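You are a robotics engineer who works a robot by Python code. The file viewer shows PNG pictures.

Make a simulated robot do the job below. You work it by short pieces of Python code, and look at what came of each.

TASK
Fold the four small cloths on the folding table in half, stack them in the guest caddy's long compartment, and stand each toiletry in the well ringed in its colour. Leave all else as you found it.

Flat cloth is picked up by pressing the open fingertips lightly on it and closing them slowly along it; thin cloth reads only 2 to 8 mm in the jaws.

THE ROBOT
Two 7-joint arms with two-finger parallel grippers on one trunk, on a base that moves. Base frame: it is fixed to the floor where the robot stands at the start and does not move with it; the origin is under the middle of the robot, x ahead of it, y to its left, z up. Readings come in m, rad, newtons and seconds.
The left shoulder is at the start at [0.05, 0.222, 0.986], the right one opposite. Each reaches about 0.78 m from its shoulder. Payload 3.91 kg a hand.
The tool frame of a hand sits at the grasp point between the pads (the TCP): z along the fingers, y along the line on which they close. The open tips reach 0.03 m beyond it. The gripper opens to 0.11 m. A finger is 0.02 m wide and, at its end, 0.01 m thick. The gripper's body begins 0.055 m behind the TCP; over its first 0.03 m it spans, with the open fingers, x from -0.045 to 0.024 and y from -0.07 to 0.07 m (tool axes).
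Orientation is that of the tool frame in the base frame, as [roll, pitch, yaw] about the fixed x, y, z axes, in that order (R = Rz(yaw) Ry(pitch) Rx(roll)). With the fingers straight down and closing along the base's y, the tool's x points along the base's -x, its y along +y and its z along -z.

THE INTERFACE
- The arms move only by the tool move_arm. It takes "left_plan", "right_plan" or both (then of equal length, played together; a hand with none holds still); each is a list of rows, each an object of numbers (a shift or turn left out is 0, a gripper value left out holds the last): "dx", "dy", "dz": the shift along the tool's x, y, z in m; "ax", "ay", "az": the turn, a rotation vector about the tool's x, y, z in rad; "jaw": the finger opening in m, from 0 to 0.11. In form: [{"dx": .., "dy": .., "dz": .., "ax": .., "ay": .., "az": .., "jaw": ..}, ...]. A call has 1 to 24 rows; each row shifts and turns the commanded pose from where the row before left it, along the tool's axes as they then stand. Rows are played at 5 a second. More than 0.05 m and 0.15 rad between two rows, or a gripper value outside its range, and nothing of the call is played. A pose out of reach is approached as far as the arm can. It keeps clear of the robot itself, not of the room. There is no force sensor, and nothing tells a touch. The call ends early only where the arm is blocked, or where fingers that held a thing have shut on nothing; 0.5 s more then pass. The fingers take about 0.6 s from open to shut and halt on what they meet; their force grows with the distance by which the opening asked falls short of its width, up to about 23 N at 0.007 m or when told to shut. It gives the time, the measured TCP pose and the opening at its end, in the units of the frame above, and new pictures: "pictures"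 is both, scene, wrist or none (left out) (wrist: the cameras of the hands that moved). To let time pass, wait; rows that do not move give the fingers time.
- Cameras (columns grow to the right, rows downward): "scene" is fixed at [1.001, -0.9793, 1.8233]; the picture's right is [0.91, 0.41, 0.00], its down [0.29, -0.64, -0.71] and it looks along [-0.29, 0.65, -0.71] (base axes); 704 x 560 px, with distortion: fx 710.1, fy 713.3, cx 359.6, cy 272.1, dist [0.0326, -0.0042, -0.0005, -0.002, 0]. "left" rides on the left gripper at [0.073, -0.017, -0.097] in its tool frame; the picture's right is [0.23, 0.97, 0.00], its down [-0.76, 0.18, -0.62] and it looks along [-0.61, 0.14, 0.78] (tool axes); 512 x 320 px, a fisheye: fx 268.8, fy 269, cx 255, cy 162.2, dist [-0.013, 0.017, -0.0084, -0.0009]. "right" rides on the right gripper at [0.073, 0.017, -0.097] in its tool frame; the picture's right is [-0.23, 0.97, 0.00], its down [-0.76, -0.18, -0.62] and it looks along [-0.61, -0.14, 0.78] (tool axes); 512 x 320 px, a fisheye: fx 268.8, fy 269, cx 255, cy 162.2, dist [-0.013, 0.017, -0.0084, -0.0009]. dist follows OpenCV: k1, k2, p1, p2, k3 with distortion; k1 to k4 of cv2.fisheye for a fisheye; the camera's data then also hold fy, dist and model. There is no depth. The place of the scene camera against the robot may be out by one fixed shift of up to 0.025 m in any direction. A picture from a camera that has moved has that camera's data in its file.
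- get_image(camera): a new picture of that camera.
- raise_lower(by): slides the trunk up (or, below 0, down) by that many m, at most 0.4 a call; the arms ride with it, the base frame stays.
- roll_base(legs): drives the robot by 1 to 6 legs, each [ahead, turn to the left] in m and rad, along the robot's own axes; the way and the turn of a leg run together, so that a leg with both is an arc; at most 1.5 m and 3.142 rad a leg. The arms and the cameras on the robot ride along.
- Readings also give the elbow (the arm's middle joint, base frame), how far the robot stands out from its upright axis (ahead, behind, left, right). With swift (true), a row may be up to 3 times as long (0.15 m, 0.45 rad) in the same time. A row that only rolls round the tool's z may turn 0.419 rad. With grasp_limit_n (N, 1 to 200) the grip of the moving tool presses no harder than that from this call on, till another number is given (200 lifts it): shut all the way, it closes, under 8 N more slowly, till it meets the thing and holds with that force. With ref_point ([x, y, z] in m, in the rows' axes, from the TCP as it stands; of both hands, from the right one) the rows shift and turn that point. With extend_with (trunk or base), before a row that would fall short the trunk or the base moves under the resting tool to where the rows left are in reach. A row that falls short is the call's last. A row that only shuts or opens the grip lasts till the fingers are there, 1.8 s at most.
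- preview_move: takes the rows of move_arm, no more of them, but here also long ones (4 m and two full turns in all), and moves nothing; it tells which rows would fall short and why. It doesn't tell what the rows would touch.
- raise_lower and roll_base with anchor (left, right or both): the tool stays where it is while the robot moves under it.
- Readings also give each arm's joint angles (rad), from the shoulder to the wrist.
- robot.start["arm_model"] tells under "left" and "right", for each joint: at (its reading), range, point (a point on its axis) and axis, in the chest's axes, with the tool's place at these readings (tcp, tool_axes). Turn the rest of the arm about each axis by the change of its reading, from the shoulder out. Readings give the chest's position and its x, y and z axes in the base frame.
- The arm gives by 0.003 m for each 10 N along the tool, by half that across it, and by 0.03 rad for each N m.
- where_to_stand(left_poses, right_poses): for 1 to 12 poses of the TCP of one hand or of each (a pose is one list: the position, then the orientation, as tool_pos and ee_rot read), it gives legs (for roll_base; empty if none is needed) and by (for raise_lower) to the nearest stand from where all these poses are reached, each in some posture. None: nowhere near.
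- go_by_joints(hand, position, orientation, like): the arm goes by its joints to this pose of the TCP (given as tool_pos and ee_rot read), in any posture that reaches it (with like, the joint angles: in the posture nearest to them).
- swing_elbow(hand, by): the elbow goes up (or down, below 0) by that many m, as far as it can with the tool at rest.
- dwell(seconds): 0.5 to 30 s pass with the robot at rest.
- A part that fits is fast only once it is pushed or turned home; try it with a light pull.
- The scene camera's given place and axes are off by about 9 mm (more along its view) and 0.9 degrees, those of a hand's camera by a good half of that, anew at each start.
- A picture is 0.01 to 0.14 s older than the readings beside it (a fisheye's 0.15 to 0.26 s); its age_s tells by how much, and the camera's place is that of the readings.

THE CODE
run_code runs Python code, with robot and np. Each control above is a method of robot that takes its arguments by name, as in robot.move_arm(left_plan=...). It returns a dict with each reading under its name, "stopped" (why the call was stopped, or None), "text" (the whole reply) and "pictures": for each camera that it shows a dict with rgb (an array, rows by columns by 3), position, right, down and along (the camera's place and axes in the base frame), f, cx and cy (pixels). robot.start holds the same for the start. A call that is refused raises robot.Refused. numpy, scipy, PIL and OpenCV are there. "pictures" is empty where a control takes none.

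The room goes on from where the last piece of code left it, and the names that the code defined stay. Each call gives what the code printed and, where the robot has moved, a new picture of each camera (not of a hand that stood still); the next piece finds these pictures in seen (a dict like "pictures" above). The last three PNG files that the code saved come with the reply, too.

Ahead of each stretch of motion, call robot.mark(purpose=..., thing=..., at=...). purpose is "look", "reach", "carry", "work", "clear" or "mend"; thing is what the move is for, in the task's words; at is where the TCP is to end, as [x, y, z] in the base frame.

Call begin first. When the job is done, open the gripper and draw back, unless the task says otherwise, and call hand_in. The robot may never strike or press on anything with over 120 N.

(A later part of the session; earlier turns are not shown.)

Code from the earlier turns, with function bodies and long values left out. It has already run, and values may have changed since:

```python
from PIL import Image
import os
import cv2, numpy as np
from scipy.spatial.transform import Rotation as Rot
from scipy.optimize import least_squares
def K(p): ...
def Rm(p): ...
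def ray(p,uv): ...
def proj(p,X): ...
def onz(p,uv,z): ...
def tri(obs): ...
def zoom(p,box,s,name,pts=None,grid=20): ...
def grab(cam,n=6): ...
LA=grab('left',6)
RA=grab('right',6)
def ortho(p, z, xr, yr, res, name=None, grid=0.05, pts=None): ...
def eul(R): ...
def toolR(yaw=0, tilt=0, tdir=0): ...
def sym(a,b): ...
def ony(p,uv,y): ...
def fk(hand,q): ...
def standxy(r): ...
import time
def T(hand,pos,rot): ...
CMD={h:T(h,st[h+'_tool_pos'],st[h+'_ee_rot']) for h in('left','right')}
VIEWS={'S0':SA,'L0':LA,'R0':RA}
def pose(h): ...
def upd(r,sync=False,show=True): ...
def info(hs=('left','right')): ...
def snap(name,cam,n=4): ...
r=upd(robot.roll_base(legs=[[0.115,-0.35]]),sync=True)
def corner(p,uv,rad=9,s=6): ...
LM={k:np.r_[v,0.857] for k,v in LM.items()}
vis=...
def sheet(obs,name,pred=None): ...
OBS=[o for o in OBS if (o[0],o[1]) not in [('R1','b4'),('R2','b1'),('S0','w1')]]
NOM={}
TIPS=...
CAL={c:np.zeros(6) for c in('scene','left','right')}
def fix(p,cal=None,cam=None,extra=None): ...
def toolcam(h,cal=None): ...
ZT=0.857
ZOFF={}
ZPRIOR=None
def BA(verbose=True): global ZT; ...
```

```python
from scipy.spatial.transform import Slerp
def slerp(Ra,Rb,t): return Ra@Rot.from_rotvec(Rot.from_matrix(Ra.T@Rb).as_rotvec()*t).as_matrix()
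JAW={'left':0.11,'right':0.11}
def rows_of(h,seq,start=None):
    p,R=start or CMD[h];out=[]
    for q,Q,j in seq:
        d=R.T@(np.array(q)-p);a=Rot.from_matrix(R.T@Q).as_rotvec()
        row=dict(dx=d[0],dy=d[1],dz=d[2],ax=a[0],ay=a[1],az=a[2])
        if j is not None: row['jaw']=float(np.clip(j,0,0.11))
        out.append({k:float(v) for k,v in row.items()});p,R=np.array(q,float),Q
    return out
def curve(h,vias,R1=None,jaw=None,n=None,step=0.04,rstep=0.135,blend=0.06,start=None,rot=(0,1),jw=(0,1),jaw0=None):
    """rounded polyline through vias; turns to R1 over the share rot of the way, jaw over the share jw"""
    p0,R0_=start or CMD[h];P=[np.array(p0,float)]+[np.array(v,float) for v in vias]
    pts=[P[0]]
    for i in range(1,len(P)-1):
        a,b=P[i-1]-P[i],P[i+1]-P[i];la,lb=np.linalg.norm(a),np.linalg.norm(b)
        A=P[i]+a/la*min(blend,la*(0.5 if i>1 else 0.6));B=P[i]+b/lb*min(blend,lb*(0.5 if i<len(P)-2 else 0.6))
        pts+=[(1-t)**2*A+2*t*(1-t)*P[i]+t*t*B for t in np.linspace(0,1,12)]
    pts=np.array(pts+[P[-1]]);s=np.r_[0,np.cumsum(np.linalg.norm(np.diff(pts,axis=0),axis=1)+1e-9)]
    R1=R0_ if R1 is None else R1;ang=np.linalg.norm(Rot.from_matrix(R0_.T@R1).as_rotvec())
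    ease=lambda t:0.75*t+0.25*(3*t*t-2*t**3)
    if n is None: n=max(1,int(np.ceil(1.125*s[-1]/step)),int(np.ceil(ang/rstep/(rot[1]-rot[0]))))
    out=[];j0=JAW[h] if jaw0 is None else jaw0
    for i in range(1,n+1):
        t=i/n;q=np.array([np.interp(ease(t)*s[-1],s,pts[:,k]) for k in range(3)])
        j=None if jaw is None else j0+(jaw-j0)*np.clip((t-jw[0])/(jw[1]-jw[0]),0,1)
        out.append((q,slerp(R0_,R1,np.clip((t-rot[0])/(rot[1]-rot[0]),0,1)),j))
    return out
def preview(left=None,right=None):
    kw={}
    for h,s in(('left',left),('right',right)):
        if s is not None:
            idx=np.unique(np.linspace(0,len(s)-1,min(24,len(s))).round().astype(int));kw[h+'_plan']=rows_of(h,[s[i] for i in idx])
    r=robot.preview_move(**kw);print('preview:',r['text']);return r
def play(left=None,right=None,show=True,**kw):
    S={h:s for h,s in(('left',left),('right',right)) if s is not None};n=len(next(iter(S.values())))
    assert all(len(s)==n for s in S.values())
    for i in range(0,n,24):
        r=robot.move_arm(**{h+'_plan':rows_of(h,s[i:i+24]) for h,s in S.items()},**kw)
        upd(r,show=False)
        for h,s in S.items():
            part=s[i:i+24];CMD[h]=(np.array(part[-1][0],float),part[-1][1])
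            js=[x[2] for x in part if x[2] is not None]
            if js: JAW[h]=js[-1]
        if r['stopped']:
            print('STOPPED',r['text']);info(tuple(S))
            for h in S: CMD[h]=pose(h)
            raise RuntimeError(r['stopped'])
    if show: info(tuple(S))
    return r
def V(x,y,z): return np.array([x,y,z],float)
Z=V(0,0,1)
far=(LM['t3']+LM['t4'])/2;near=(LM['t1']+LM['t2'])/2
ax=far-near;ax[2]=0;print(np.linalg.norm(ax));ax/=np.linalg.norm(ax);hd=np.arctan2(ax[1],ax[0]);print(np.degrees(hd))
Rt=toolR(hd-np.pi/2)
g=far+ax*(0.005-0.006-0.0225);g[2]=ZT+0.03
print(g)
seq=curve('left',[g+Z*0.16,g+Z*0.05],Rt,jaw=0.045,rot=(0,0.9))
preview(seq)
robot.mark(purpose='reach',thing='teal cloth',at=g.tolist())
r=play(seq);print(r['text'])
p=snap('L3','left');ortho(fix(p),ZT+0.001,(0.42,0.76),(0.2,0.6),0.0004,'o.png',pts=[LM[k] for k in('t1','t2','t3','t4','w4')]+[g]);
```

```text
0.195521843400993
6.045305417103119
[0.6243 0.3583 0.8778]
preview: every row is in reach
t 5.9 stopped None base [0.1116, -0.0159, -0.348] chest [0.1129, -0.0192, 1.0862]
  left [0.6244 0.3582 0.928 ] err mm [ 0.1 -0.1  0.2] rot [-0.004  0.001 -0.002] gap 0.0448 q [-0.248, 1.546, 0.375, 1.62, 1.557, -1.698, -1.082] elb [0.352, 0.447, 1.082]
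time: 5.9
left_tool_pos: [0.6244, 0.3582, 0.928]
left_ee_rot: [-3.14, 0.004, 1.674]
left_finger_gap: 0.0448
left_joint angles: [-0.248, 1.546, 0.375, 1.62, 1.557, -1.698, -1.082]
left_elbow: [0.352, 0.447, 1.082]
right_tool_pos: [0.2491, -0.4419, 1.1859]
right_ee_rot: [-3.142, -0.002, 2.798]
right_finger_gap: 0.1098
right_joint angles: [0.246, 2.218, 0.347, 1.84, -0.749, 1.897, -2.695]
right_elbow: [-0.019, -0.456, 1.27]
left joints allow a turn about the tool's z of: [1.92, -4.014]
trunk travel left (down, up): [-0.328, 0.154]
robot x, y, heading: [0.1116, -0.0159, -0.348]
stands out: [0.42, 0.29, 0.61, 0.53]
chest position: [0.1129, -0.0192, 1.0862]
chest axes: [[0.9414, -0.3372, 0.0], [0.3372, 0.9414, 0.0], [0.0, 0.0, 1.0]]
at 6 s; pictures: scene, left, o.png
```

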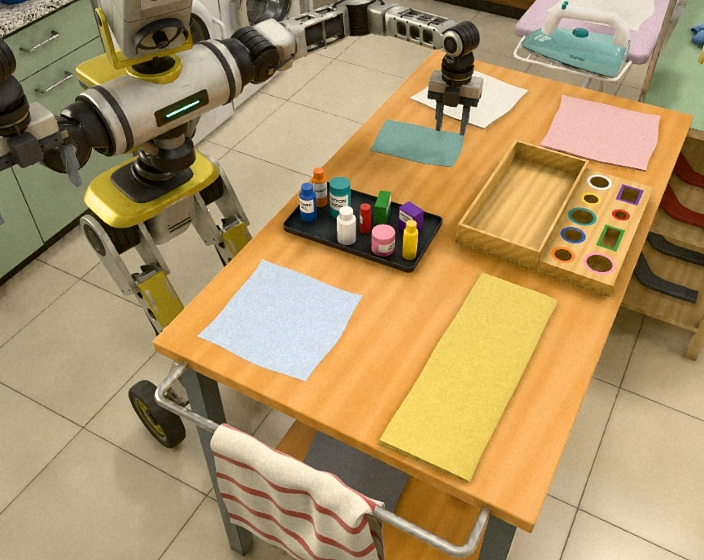

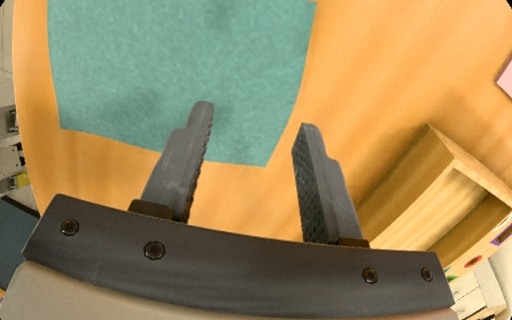

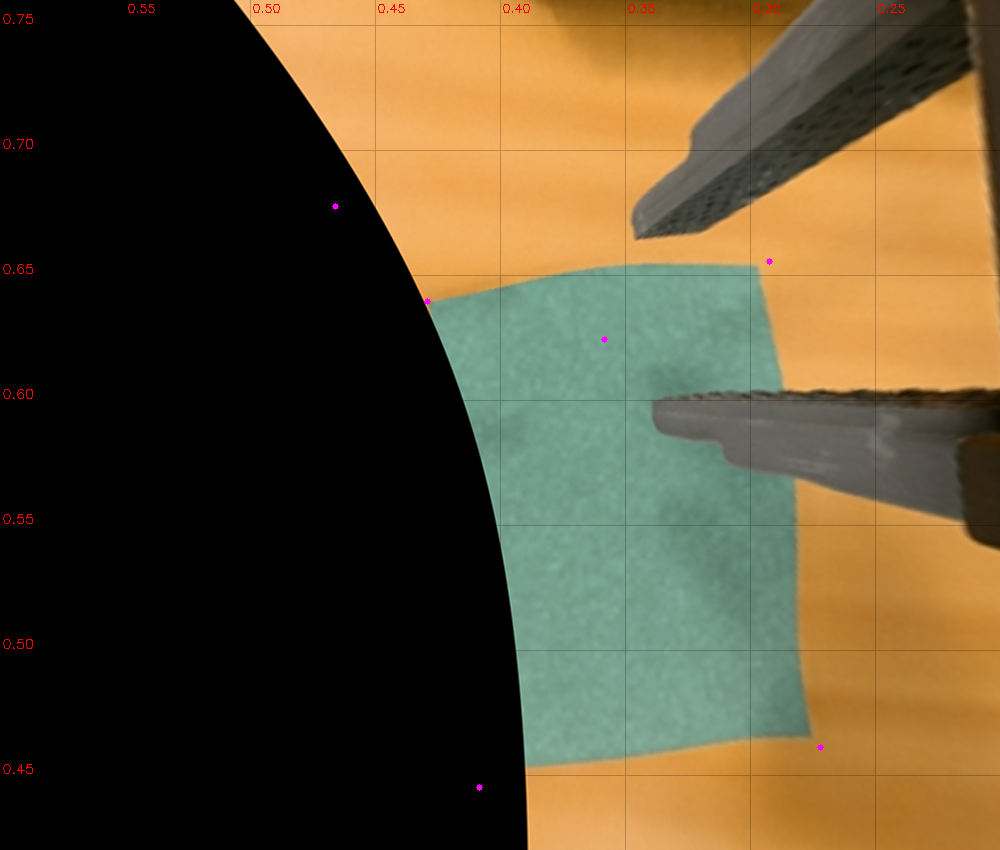

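```python
new=[]
for k,g_ in(('t1',(61,128)),('t4',(265,166))):
    new.append(('L3',k,corner(VIEWS['L3'],g_)))
OBS+=new;print(new)
s=BA()
for k in LM: print(k,LM[k])
zoom(VIEWS['L3'],(30,80,350,200),5,'l.png',pts=[o[2] for o in new]+list(proj(toolcam('left'),[[a*0.0094,b*0.0224,0.03] for a in(-1,1) for b in(-1,1)])),grid=10)
```

```text
[('L3', 't1', array([ 59.8296, 128.4583])), ('L3', 't4', array([265.0371, 167.0742]))]
scene [ 0.0022  0.0143  0.002   0.0003 -0.0018 -0.0057]
left [ 0.0021 -0.0023  0.006   0.0026 -0.0109 -0.0114]
right [ 0.004   0.0045 -0.0036 -0.     -0.0017 -0.0053]
zt 0.845016467085128 +- 0.001479493116585003 w 0.009333674469680373 tz 0.029942068224919877 rms 0.5042427705572186 sd left [0.0005 0.0007 0.0009 0.0028 0.0029 0.0022]
[('left', 'tips', array([ 0.4, -0.6, -0.3,  0.7, -0. , -0.2, -0.2, -0.1])), ('right', 'tips', array([-0.1,  0.1, -0. ,  0.3,  0.4,  0.6, -0.1, -0.9]))]
t1 [0.4617 0.2718 0.8459]
t2 [0.445  0.4092 0.8457]
t3 [0.6398 0.4306 0.8457]
t4 [0.6557 0.2932 0.8456]
w1 [0.4627 0.5209 0.846 ]
w2 [0.5134 0.737  0.8461]
w3 [0.7283 0.6851 0.846 ]
w4 [0.6777 0.4676 0.8473]
b1 [ 0.4116 -0.3663  0.8461]
b2 [ 0.4173 -0.148   0.8458]
b3 [ 0.6373 -0.1549  0.846 ]
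b4 [ 0.6308 -0.3734  0.846 ]
p1 [0.8151 0.4559 0.8483]
p2 [0.8113 0.6963 0.8481]
p3 [1.0534 0.6983 0.8478]
p4 [1.057  0.4566 0.848 ]
at 6 s; pictures: l.png
```

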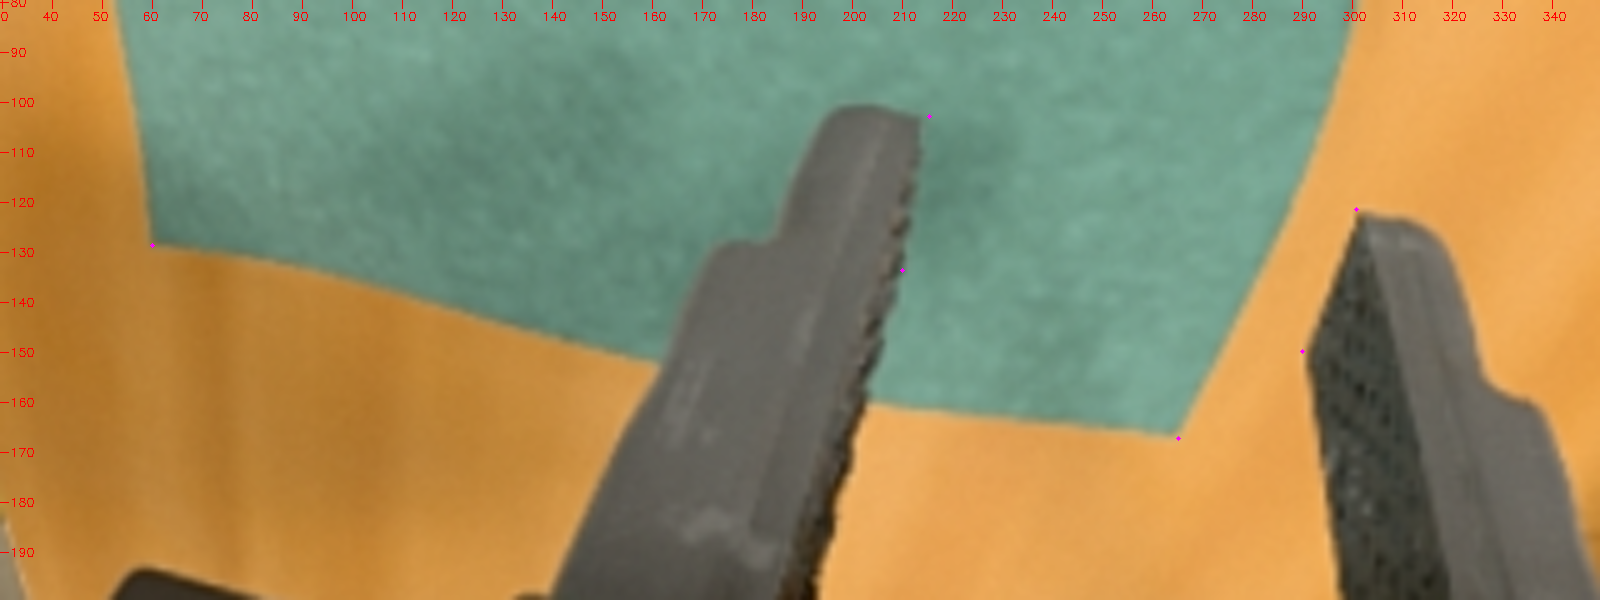

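```python
g[2]=0.875
seq=[(g+Z*d,Rt,None) for d in (0.028,0.01,0.003,0)]
r=play(seq)
p=snap('L4','left');print(p['position'])
zoom(p,(0,0,512,320),3,'l.png')
```

```text
t 7.0 stopped None base [0.1115, -0.0158, -0.348] chest [0.1118, -0.0197, 1.0865]
  left [0.6243 0.3577 0.8812] err mm [ 0.  -0.6  6.2] rot [ 0.    -0.004 -0.   ] gap 0.0445 q [-0.293, 1.525, 0.284, 1.625, 1.527, -1.56, -1.08] elb [0.35, 0.448, 1.073]
[0.5999 0.4284 0.9779]
at 7 s; pictures: scene, left, l.png
```

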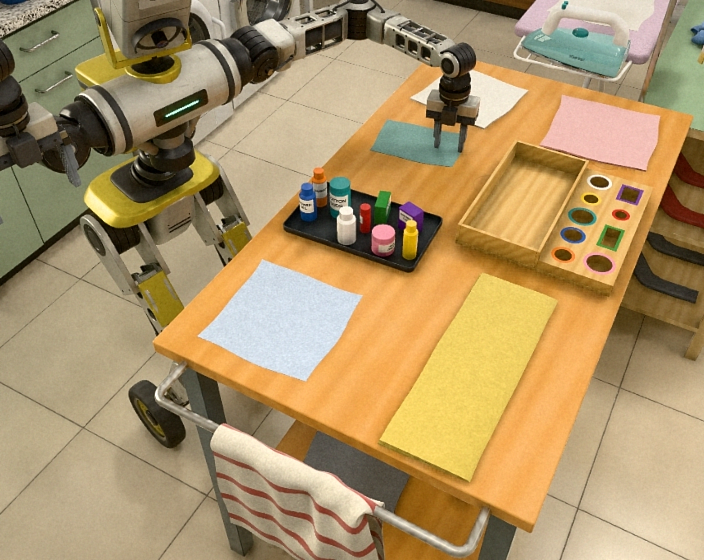

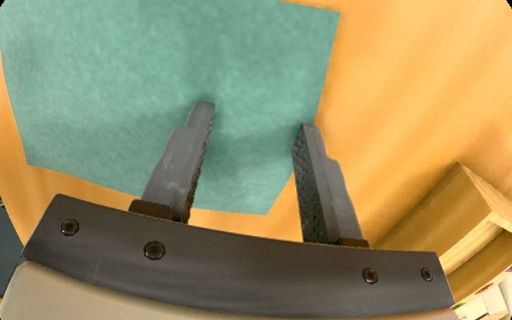

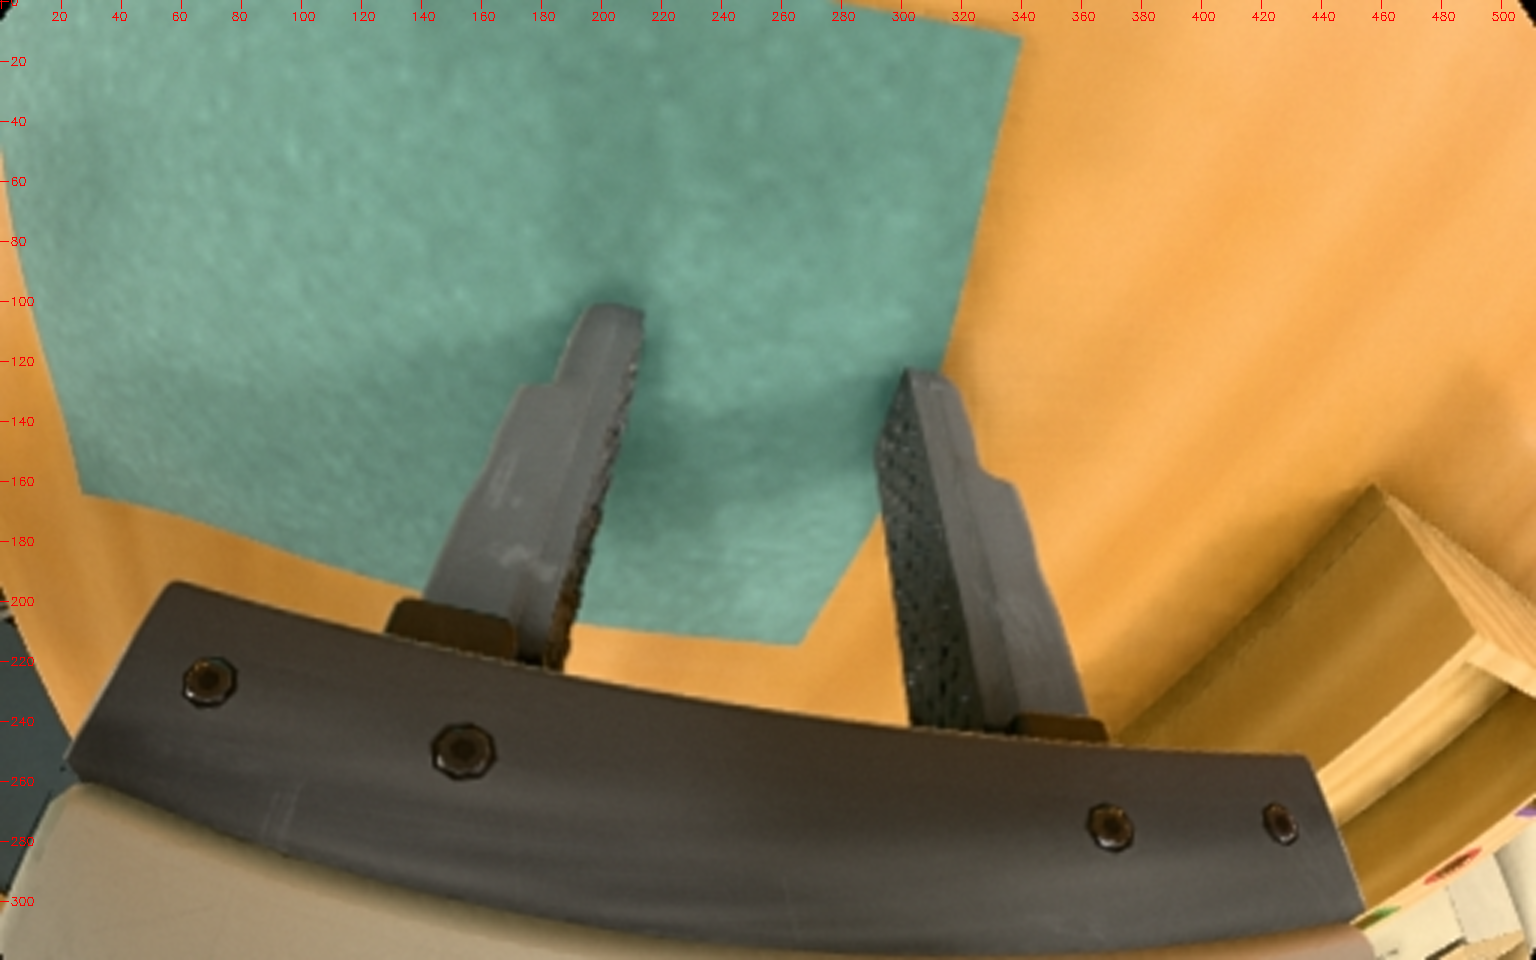

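```python
robot.mark(purpose='work',thing='teal cloth',at=[0.47,0.342,0.89])
g[2]=0.8798
r=play([(g,Rt,None)])
for k,g_ in(('t1',(27,164)),('t4',(266,214)),('t3',(340,12))):
    OBS.append(('L4',k,corner(VIEWS['L4'],g_)))
s=BA()
```

```text
t 7.4 stopped None base [0.1116, -0.0159, -0.348] chest [0.1127, -0.0194, 1.086]
  left [0.6246 0.3576 0.8814] err mm [ 0.3 -0.7  1.6] rot [-0.002 -0.001 -0.001] gap 0.0448 q [-0.291, 1.525, 0.286, 1.625, 1.527, -1.567, -1.08] elb [0.35, 0.448, 1.073]
scene [ 0.003   0.0104  0.0005 -0.0013 -0.0024 -0.0046]
left [ 0.0022 -0.0027  0.0059 -0.0006 -0.0123 -0.0106]
right [ 0.0036  0.0045 -0.0037 -0.0005  0.0008 -0.0044]
zt 0.846979352329773 +- 0.001410498852109371 w 0.00935103783119105 tz 0.02994245651435375 rms 0.5631812611543804 sd left [0.0005 0.0007 0.0009 0.0024 0.0027 0.0021]
[('left', 'tips', array([ 0.5, -0.4, -0.2,  0.9,  0.1, -0.3, -0.1, -0.2])), ('right', 'tips', array([-0.1,  0.1, -0. ,  0.3,  0.4,  0.5, -0.1, -1. ]))]
at 7 s; pictures: scene
```

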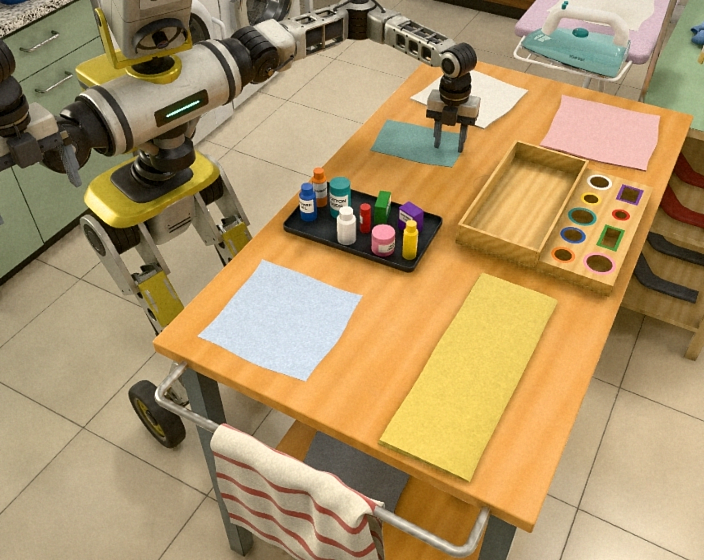

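```python
seq=[(g,Rt,j) for j in (0.040,0.035,0.030,0.025,0.020,0.015,0.008,0.0,0.0)]
r=play(seq)
p=snap('tmp','left');zoom(p,(0,0,512,320),3,'l.png')
zoom(snap('tmps','scene'),(350,90,510,190),8,'s.png')
```

```text
t 15.6 stopped None base [0.1116, -0.0159, -0.348] chest [0.1127, -0.0195, 1.0862]
  left [0.6248 0.358  0.8816] err mm [ 0.5 -0.3  1.8] rot [-0.005  0.001 -0.004] gap 0.0 q [-0.284, 1.524, 0.283, 1.621, 1.531, -1.569, -1.087] elb [0.35, 0.448, 1.073]
at 16 s; pictures: scene, left, l.png, s.png
```

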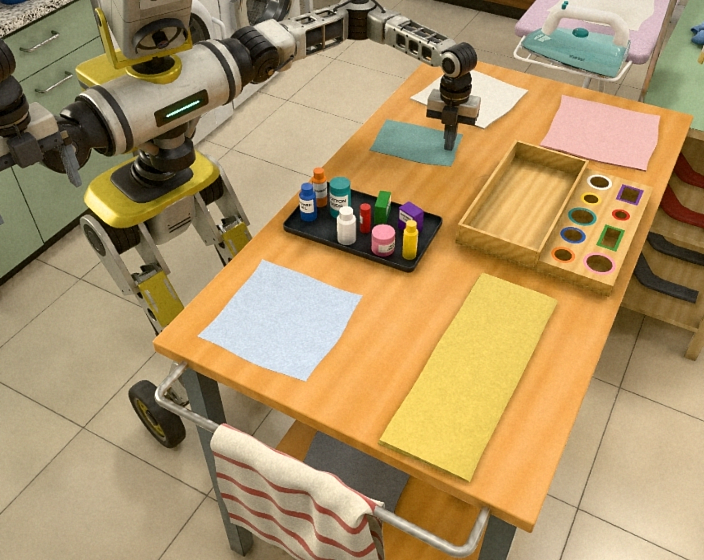

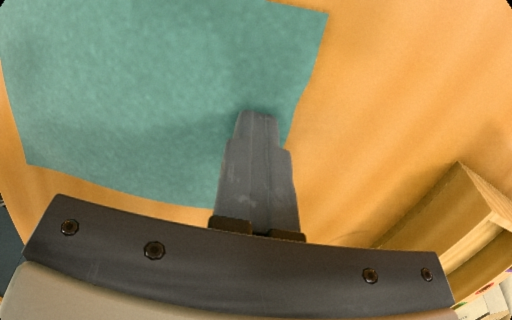

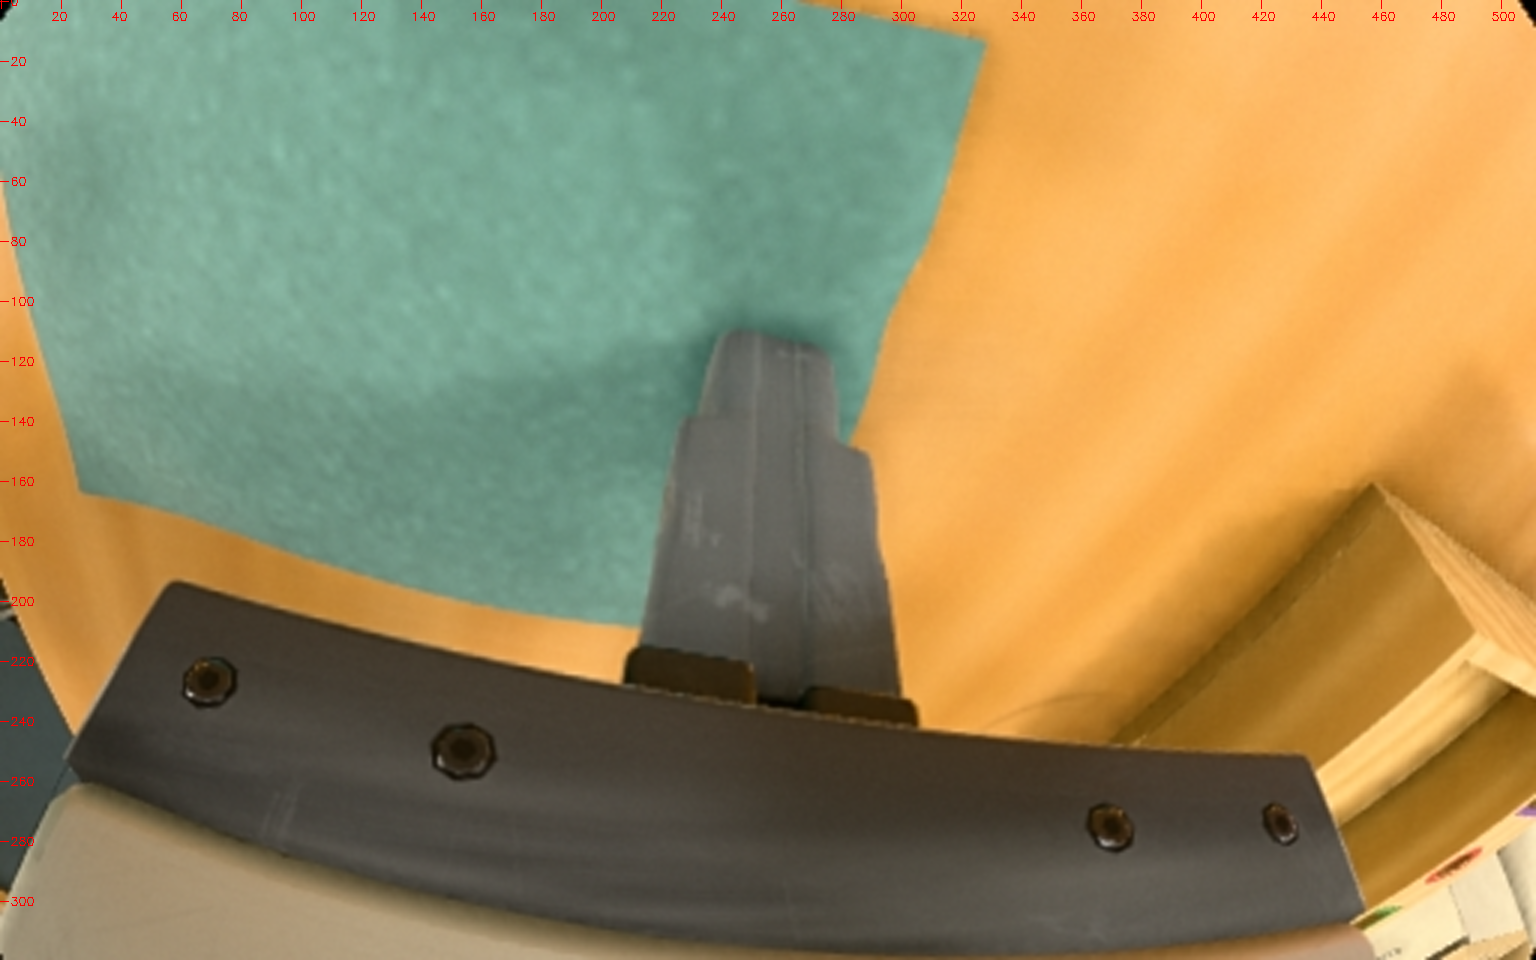

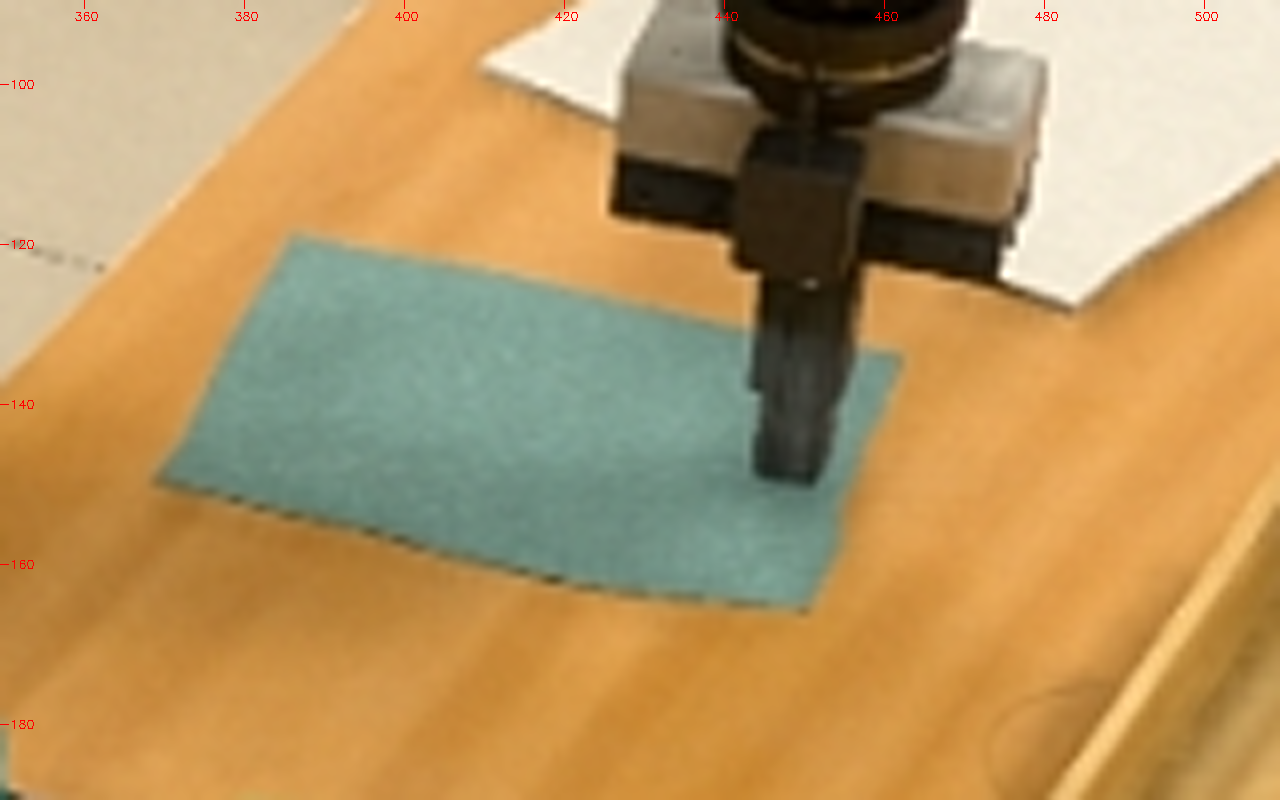

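```python
a=ortho(fix(VIEWS['L4']),0.849,(0.53,0.68),(0.27,0.45),0.00025,'a.png',grid=0.02);b=ortho(fix(VIEWS['tmp']),0.849,(0.53,0.68),(0.27,0.45),0.00025,'b.png',grid=0.02)
Image.fromarray(np.hstack([np.array(Image.open('a.png')),np.array(Image.open('b.png'))])).save('ab.png');os.remove('a.png');os.remove('b.png')
d=cv2.GaussianBlur(b.astype(np.float32)[...,1],(0,0),4)-cv2.GaussianBlur(a.astype(np.float32)[...,1],(0,0),4)
ga=cv2.cvtColor(a,cv2.COLOR_RGB2GRAY);gb=cv2.cvtColor(b,cv2.COLOR_RGB2GRAY)
hp=lambda g_:np.clip(128+10*(cv2.GaussianBlur(g_.astype(np.float32),(0,0),1.5)-cv2.GaussianBlur(g_.astype(np.float32),(0,0),12)),0,255).astype(np.uint8)
A_,B_=hp(ga),hp(gb);vis_=cv2.cvtColor(B_,cv2.COLOR_GRAY2RGB)
for r_ in range(170,520,40):
  row=[]
  for c_ in range(120,620,50):
    t=A_[r_-22:r_+22,c_-22:c_+22];W=B_[r_-72:r_+72,c_-42:c_+42]
    m=cv2.matchTemplate(W,t,cv2.TM_CCOEFF_NORMED);_,mx,_,lc=cv2.minMaxLoc(m);dy,dx=lc[1]-50,lc[0]-20
    row.append('%5.1f'%(-dy*0.25) if mx>0.55 else '    .')
  print('%.3f'%(0.68-r_*0.00025),' '.join(row))
Image.fromarray(np.hstack([A_,B_,np.clip(128+5*d,0,255).astype(np.uint8)])).save('hp.png')
```

```text
0.638  -4.5  -5.0  10.8  -8.2     .     .     .     .     .  -4.8
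0.628  -4.2  -4.8  -5.8  -6.8     .     .     .     .  -5.0     .
0.618  -4.0  -4.2  -5.2  -5.8  -5.2  -2.5     .     .     .     .
0.608   2.5  -3.8  -4.2  -4.0  -4.2  -3.2  -3.5  12.5 -10.2  -2.8
0.598  -0.5  -3.5  -3.8  -3.8  -3.0     .  12.5     .     .     .
0.588   0.2  -3.2  -3.5  -3.5  -2.8  10.5     .     .     .     .
0.578   0.8  -3.2  -3.2  -3.2  -3.2  -2.5  -2.8     .  -2.8     .
0.568   0.8  -2.8  -3.5  -3.5  -3.5  -3.0  -3.0  -2.8  -2.8  -2.5
0.558   3.2   3.5  -3.2  -3.2  -3.2  -3.0  -3.0  -3.0  -2.5  -2.8
at 16 s; pictures: ab.png
```

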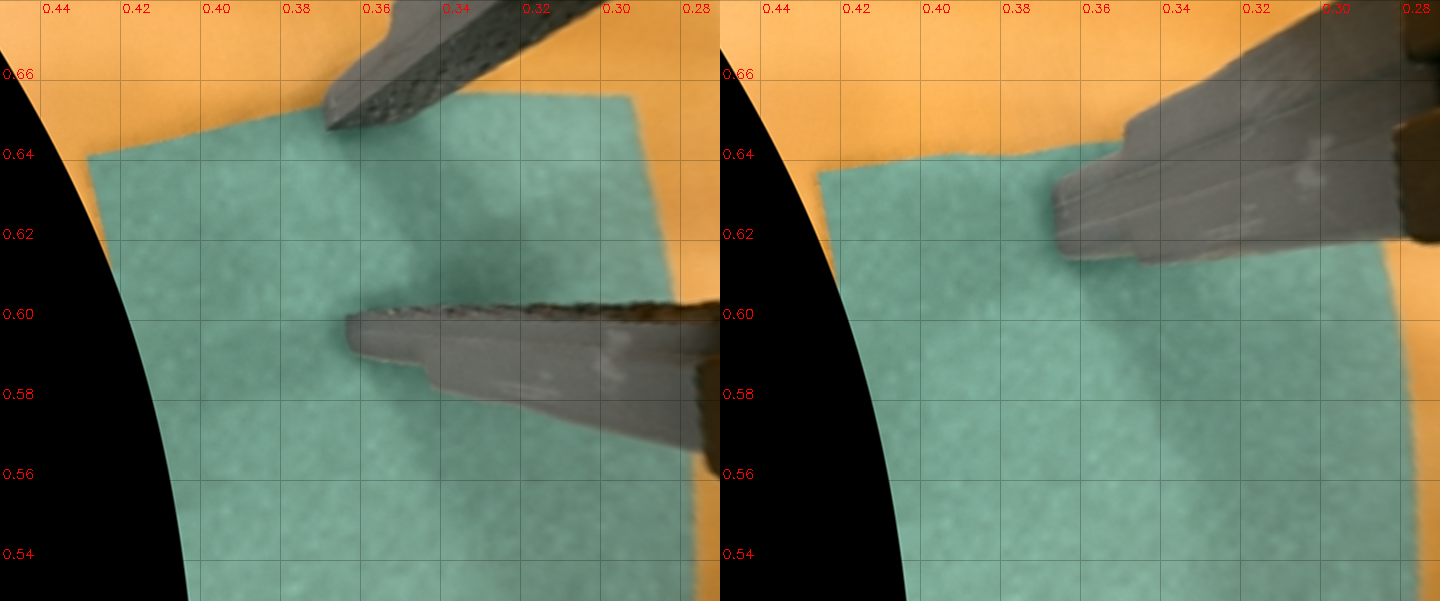

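```python
e_mid=V(0.6515,0.3612,0)
g=e_mid-ax*(0.003+0.0375);g[2]=0.879
robot.mark(purpose='mend',thing='teal cloth',at=g.tolist())
p0=CMD['left'][0]
seq=[(p0+Z*0.009,Rt,0.0),((p0+g)/2+Z*0.012,Rt,0.04),(g+Z*0.012,Rt,0.075),(g+Z*0.008,Rt,0.075),(g+Z*0.004,Rt,0.075),(g,Rt,0.075)]
r=play(seq)
p=snap('tmp0','left');ortho(fix(p),0.850,(0.50,0.68),(0.27,0.45),0.00025,'a.png',grid=0.02);
```

```text
t 17.1 stopped None base [0.1116, -0.0159, -0.348] chest [0.1125, -0.0195, 1.0873]
  left [0.6114 0.3564 0.8813] err mm [ 0.2 -0.5  2.3] rot [-0.005 -0.004 -0.004] gap 0.0749 q [-0.311, 1.405, 0.408, 1.688, 1.428, -1.676, -1.075] elb [0.339, 0.449, 1.042]
at 17 s; pictures: scene, left, a.png
```

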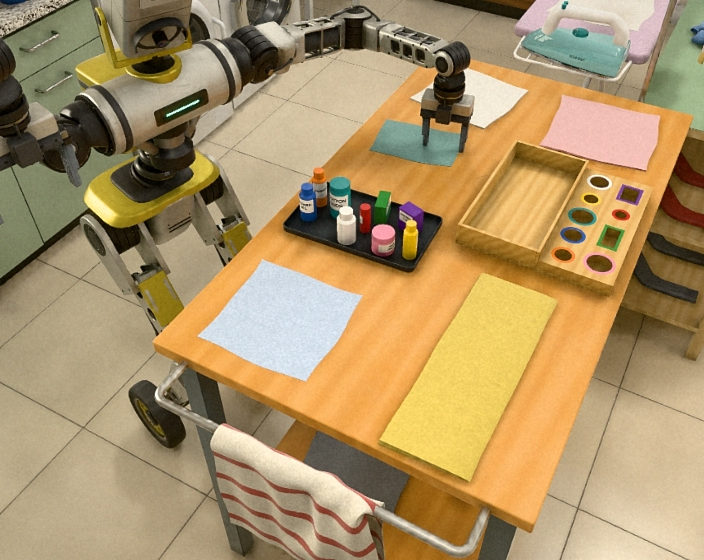

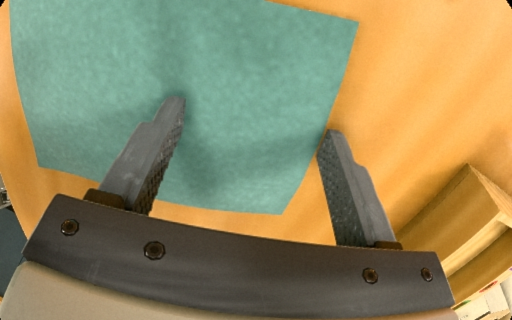

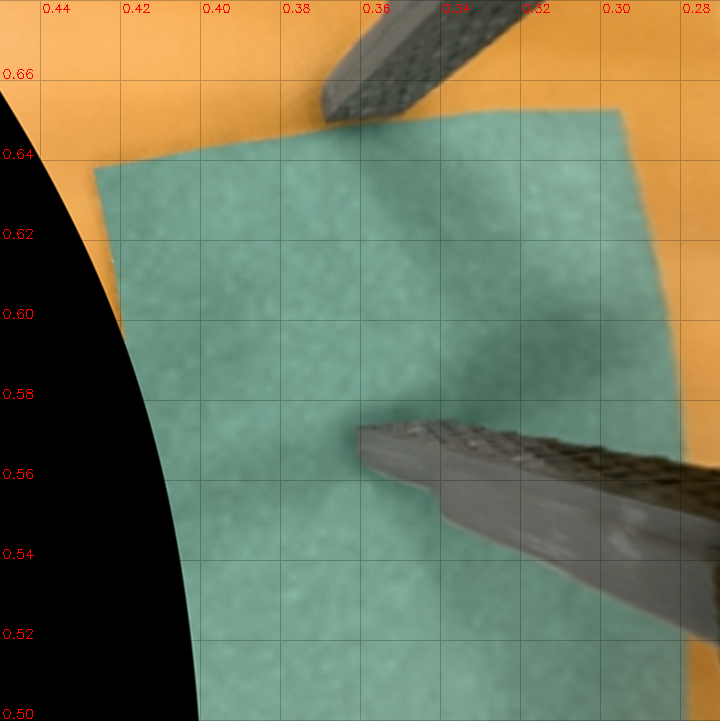

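```python
robot.mark(purpose='work',thing='teal cloth',at=[0.47,0.342,0.89])
seq=[(g-ax*0.001*(i+1),Rt,j) for i,j in enumerate((0.068,0.061,0.054,0.047,0.040))]
r=play(seq)
p=snap('tmp','left');ortho(fix(p),0.850,(0.44,0.68),(0.25,0.45),0.00025,'a.png',grid=0.02);
zoom(snap('tmps','scene'),(350,90,510,190),8,'s.png')
```

```text
t 18.2 stopped None base [0.1116, -0.0159, -0.348] chest [0.1127, -0.0194, 1.0872]
  left [0.6077 0.3562 0.8815] err mm [ 1.4 -0.2  2.5] rot [-0.002 -0.002 -0.002] gap 0.0388 q [-0.319, 1.381, 0.438, 1.705, 1.407, -1.702, -1.072] elb [0.336, 0.449, 1.036]
at 18 s; pictures: scene, left, a.png, s.png
```

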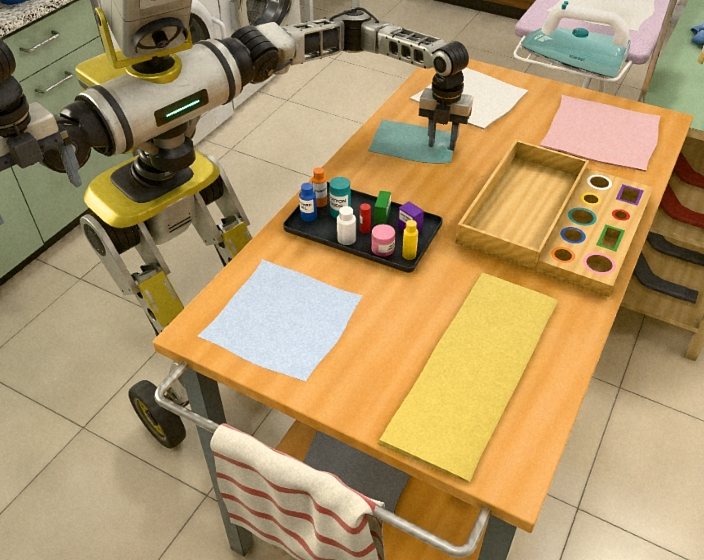

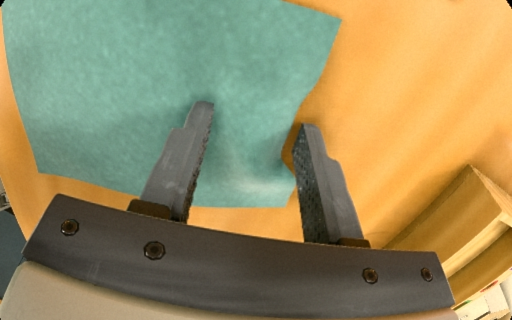

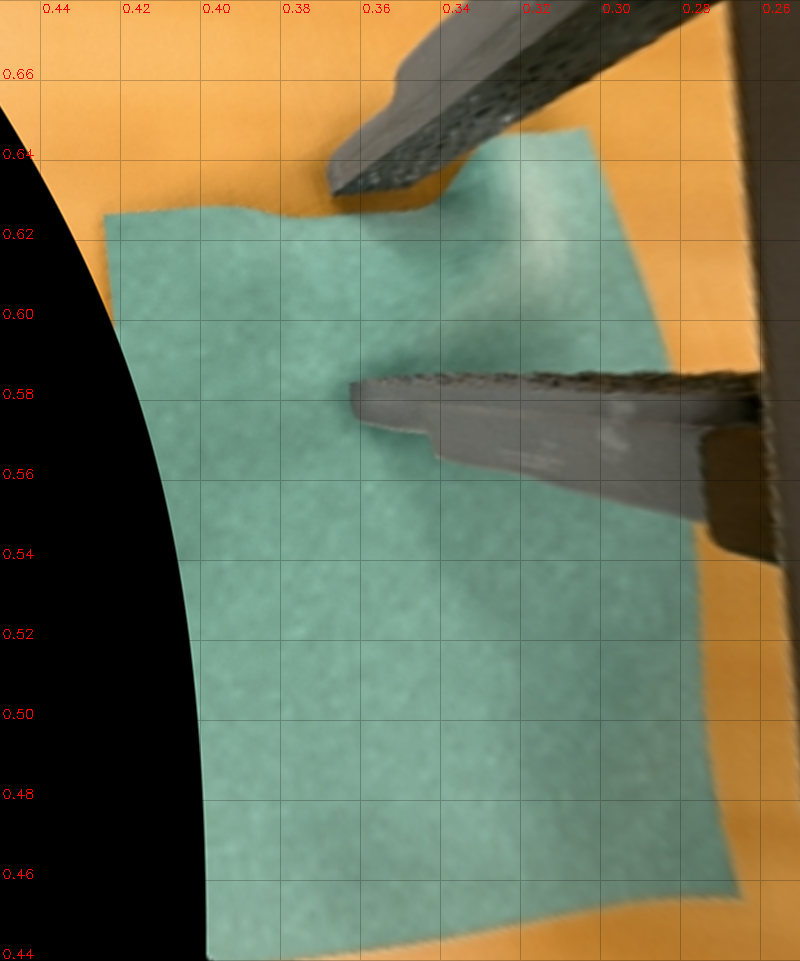

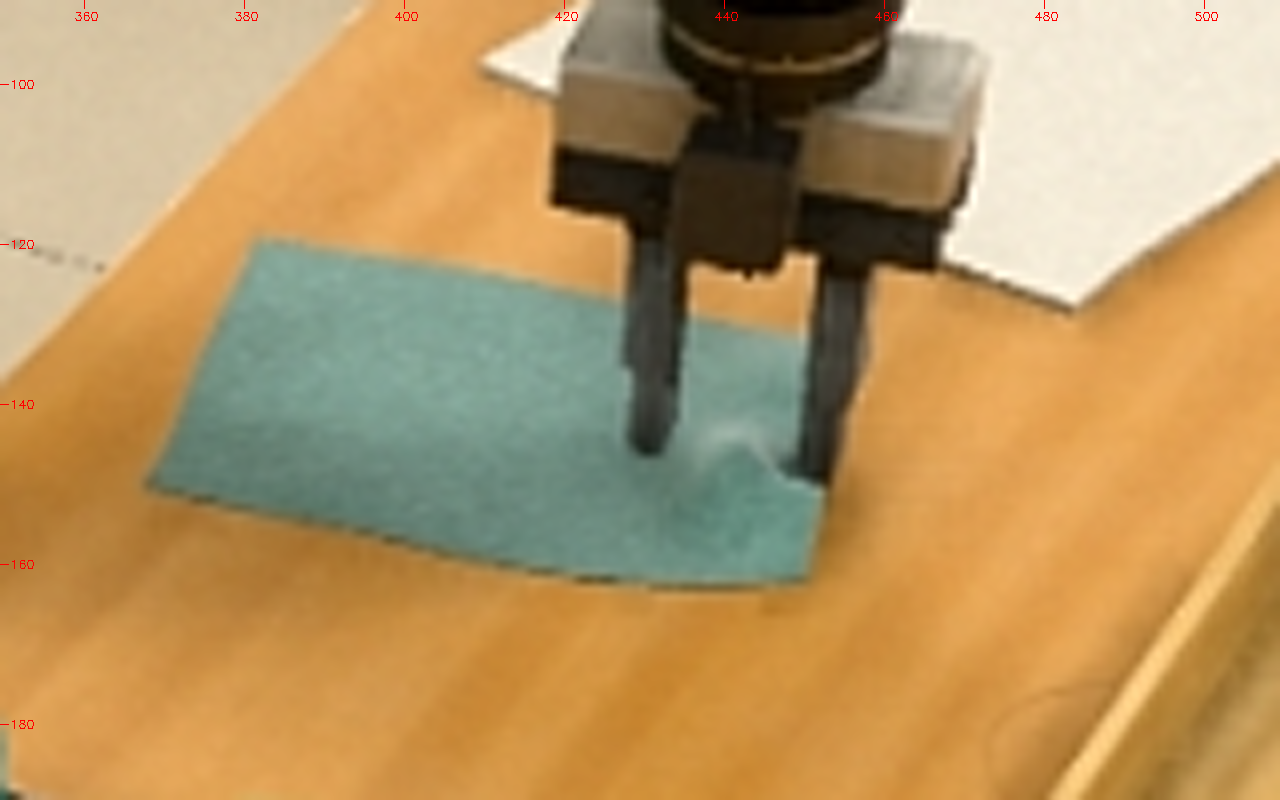

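```python
p=fix(VIEWS['tmp']);s_=fix(VIEWS['tmps'])
zoom(VIEWS['tmp'],(150,60,350,240),7,'l.png',grid=10)
for z in (0.855,0.86,0.865,0.87,0.875):
    X=onz(s_,(441.5,143),z)[0];print(z,X,proj(p,X))
```

```text
0.855 [0.608  0.3581 0.855 ] [[254.6521 128.3782]]
0.86 [0.6101 0.3511 0.86  ] [[253.8862 145.7114]]
0.865 [0.6121 0.3441 0.865 ] [[253.1269 163.0177]]
0.87 [0.6142 0.3371 0.87  ] [[252.3804 180.1497]]
0.875 [0.6163 0.3302 0.875 ] [[251.6525 196.969 ]]
at 18 s; pictures: l.png
```

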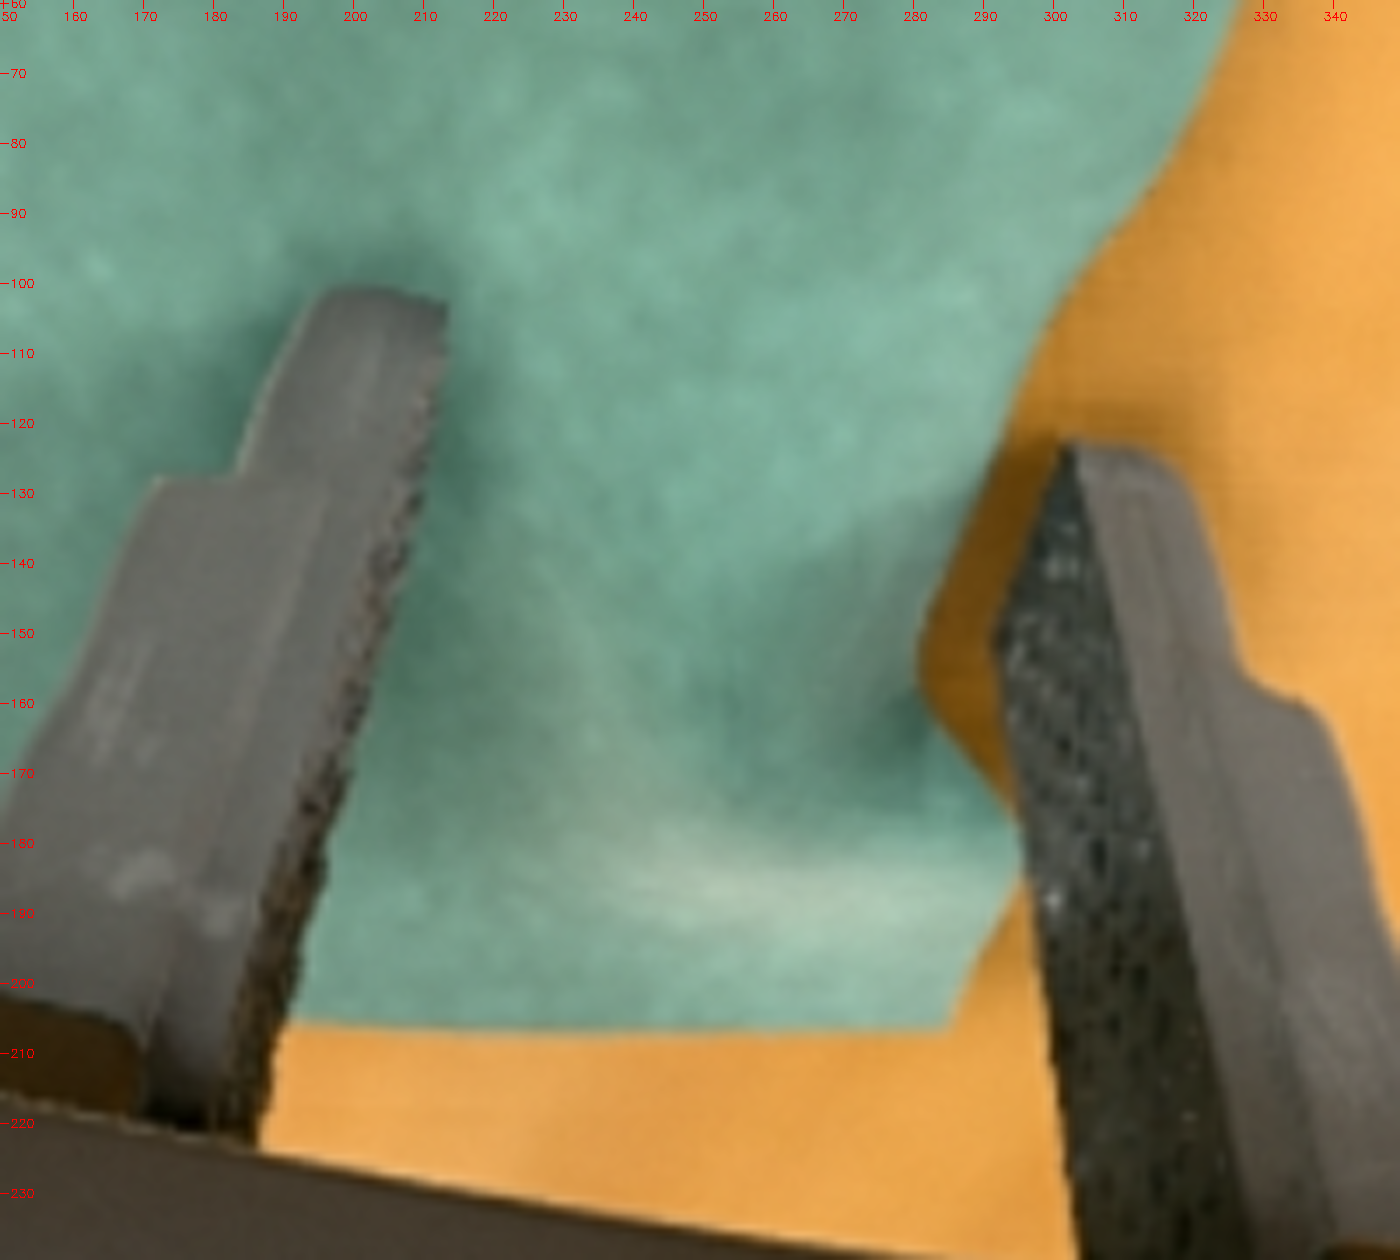

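```python
print(VIEWS['tmp']['age_s'])
time.sleep(0.4)
p=snap('tmp','left');print(p['age_s'])
zoom(VIEWS['tmp'],(150,60,350,240),5,'l.png',grid=10,pts=proj(toolcam('left'),[[a*0.0094,b*0.0194,0.03] for a in(-1,1) for b in(-1,1)]))
zoom(snap('tmps','scene'),(400,110,480,180),12,'s.png',grid=10)
```

```text
0.231
0.231
at 18 s; pictures: l.png, s.png
```

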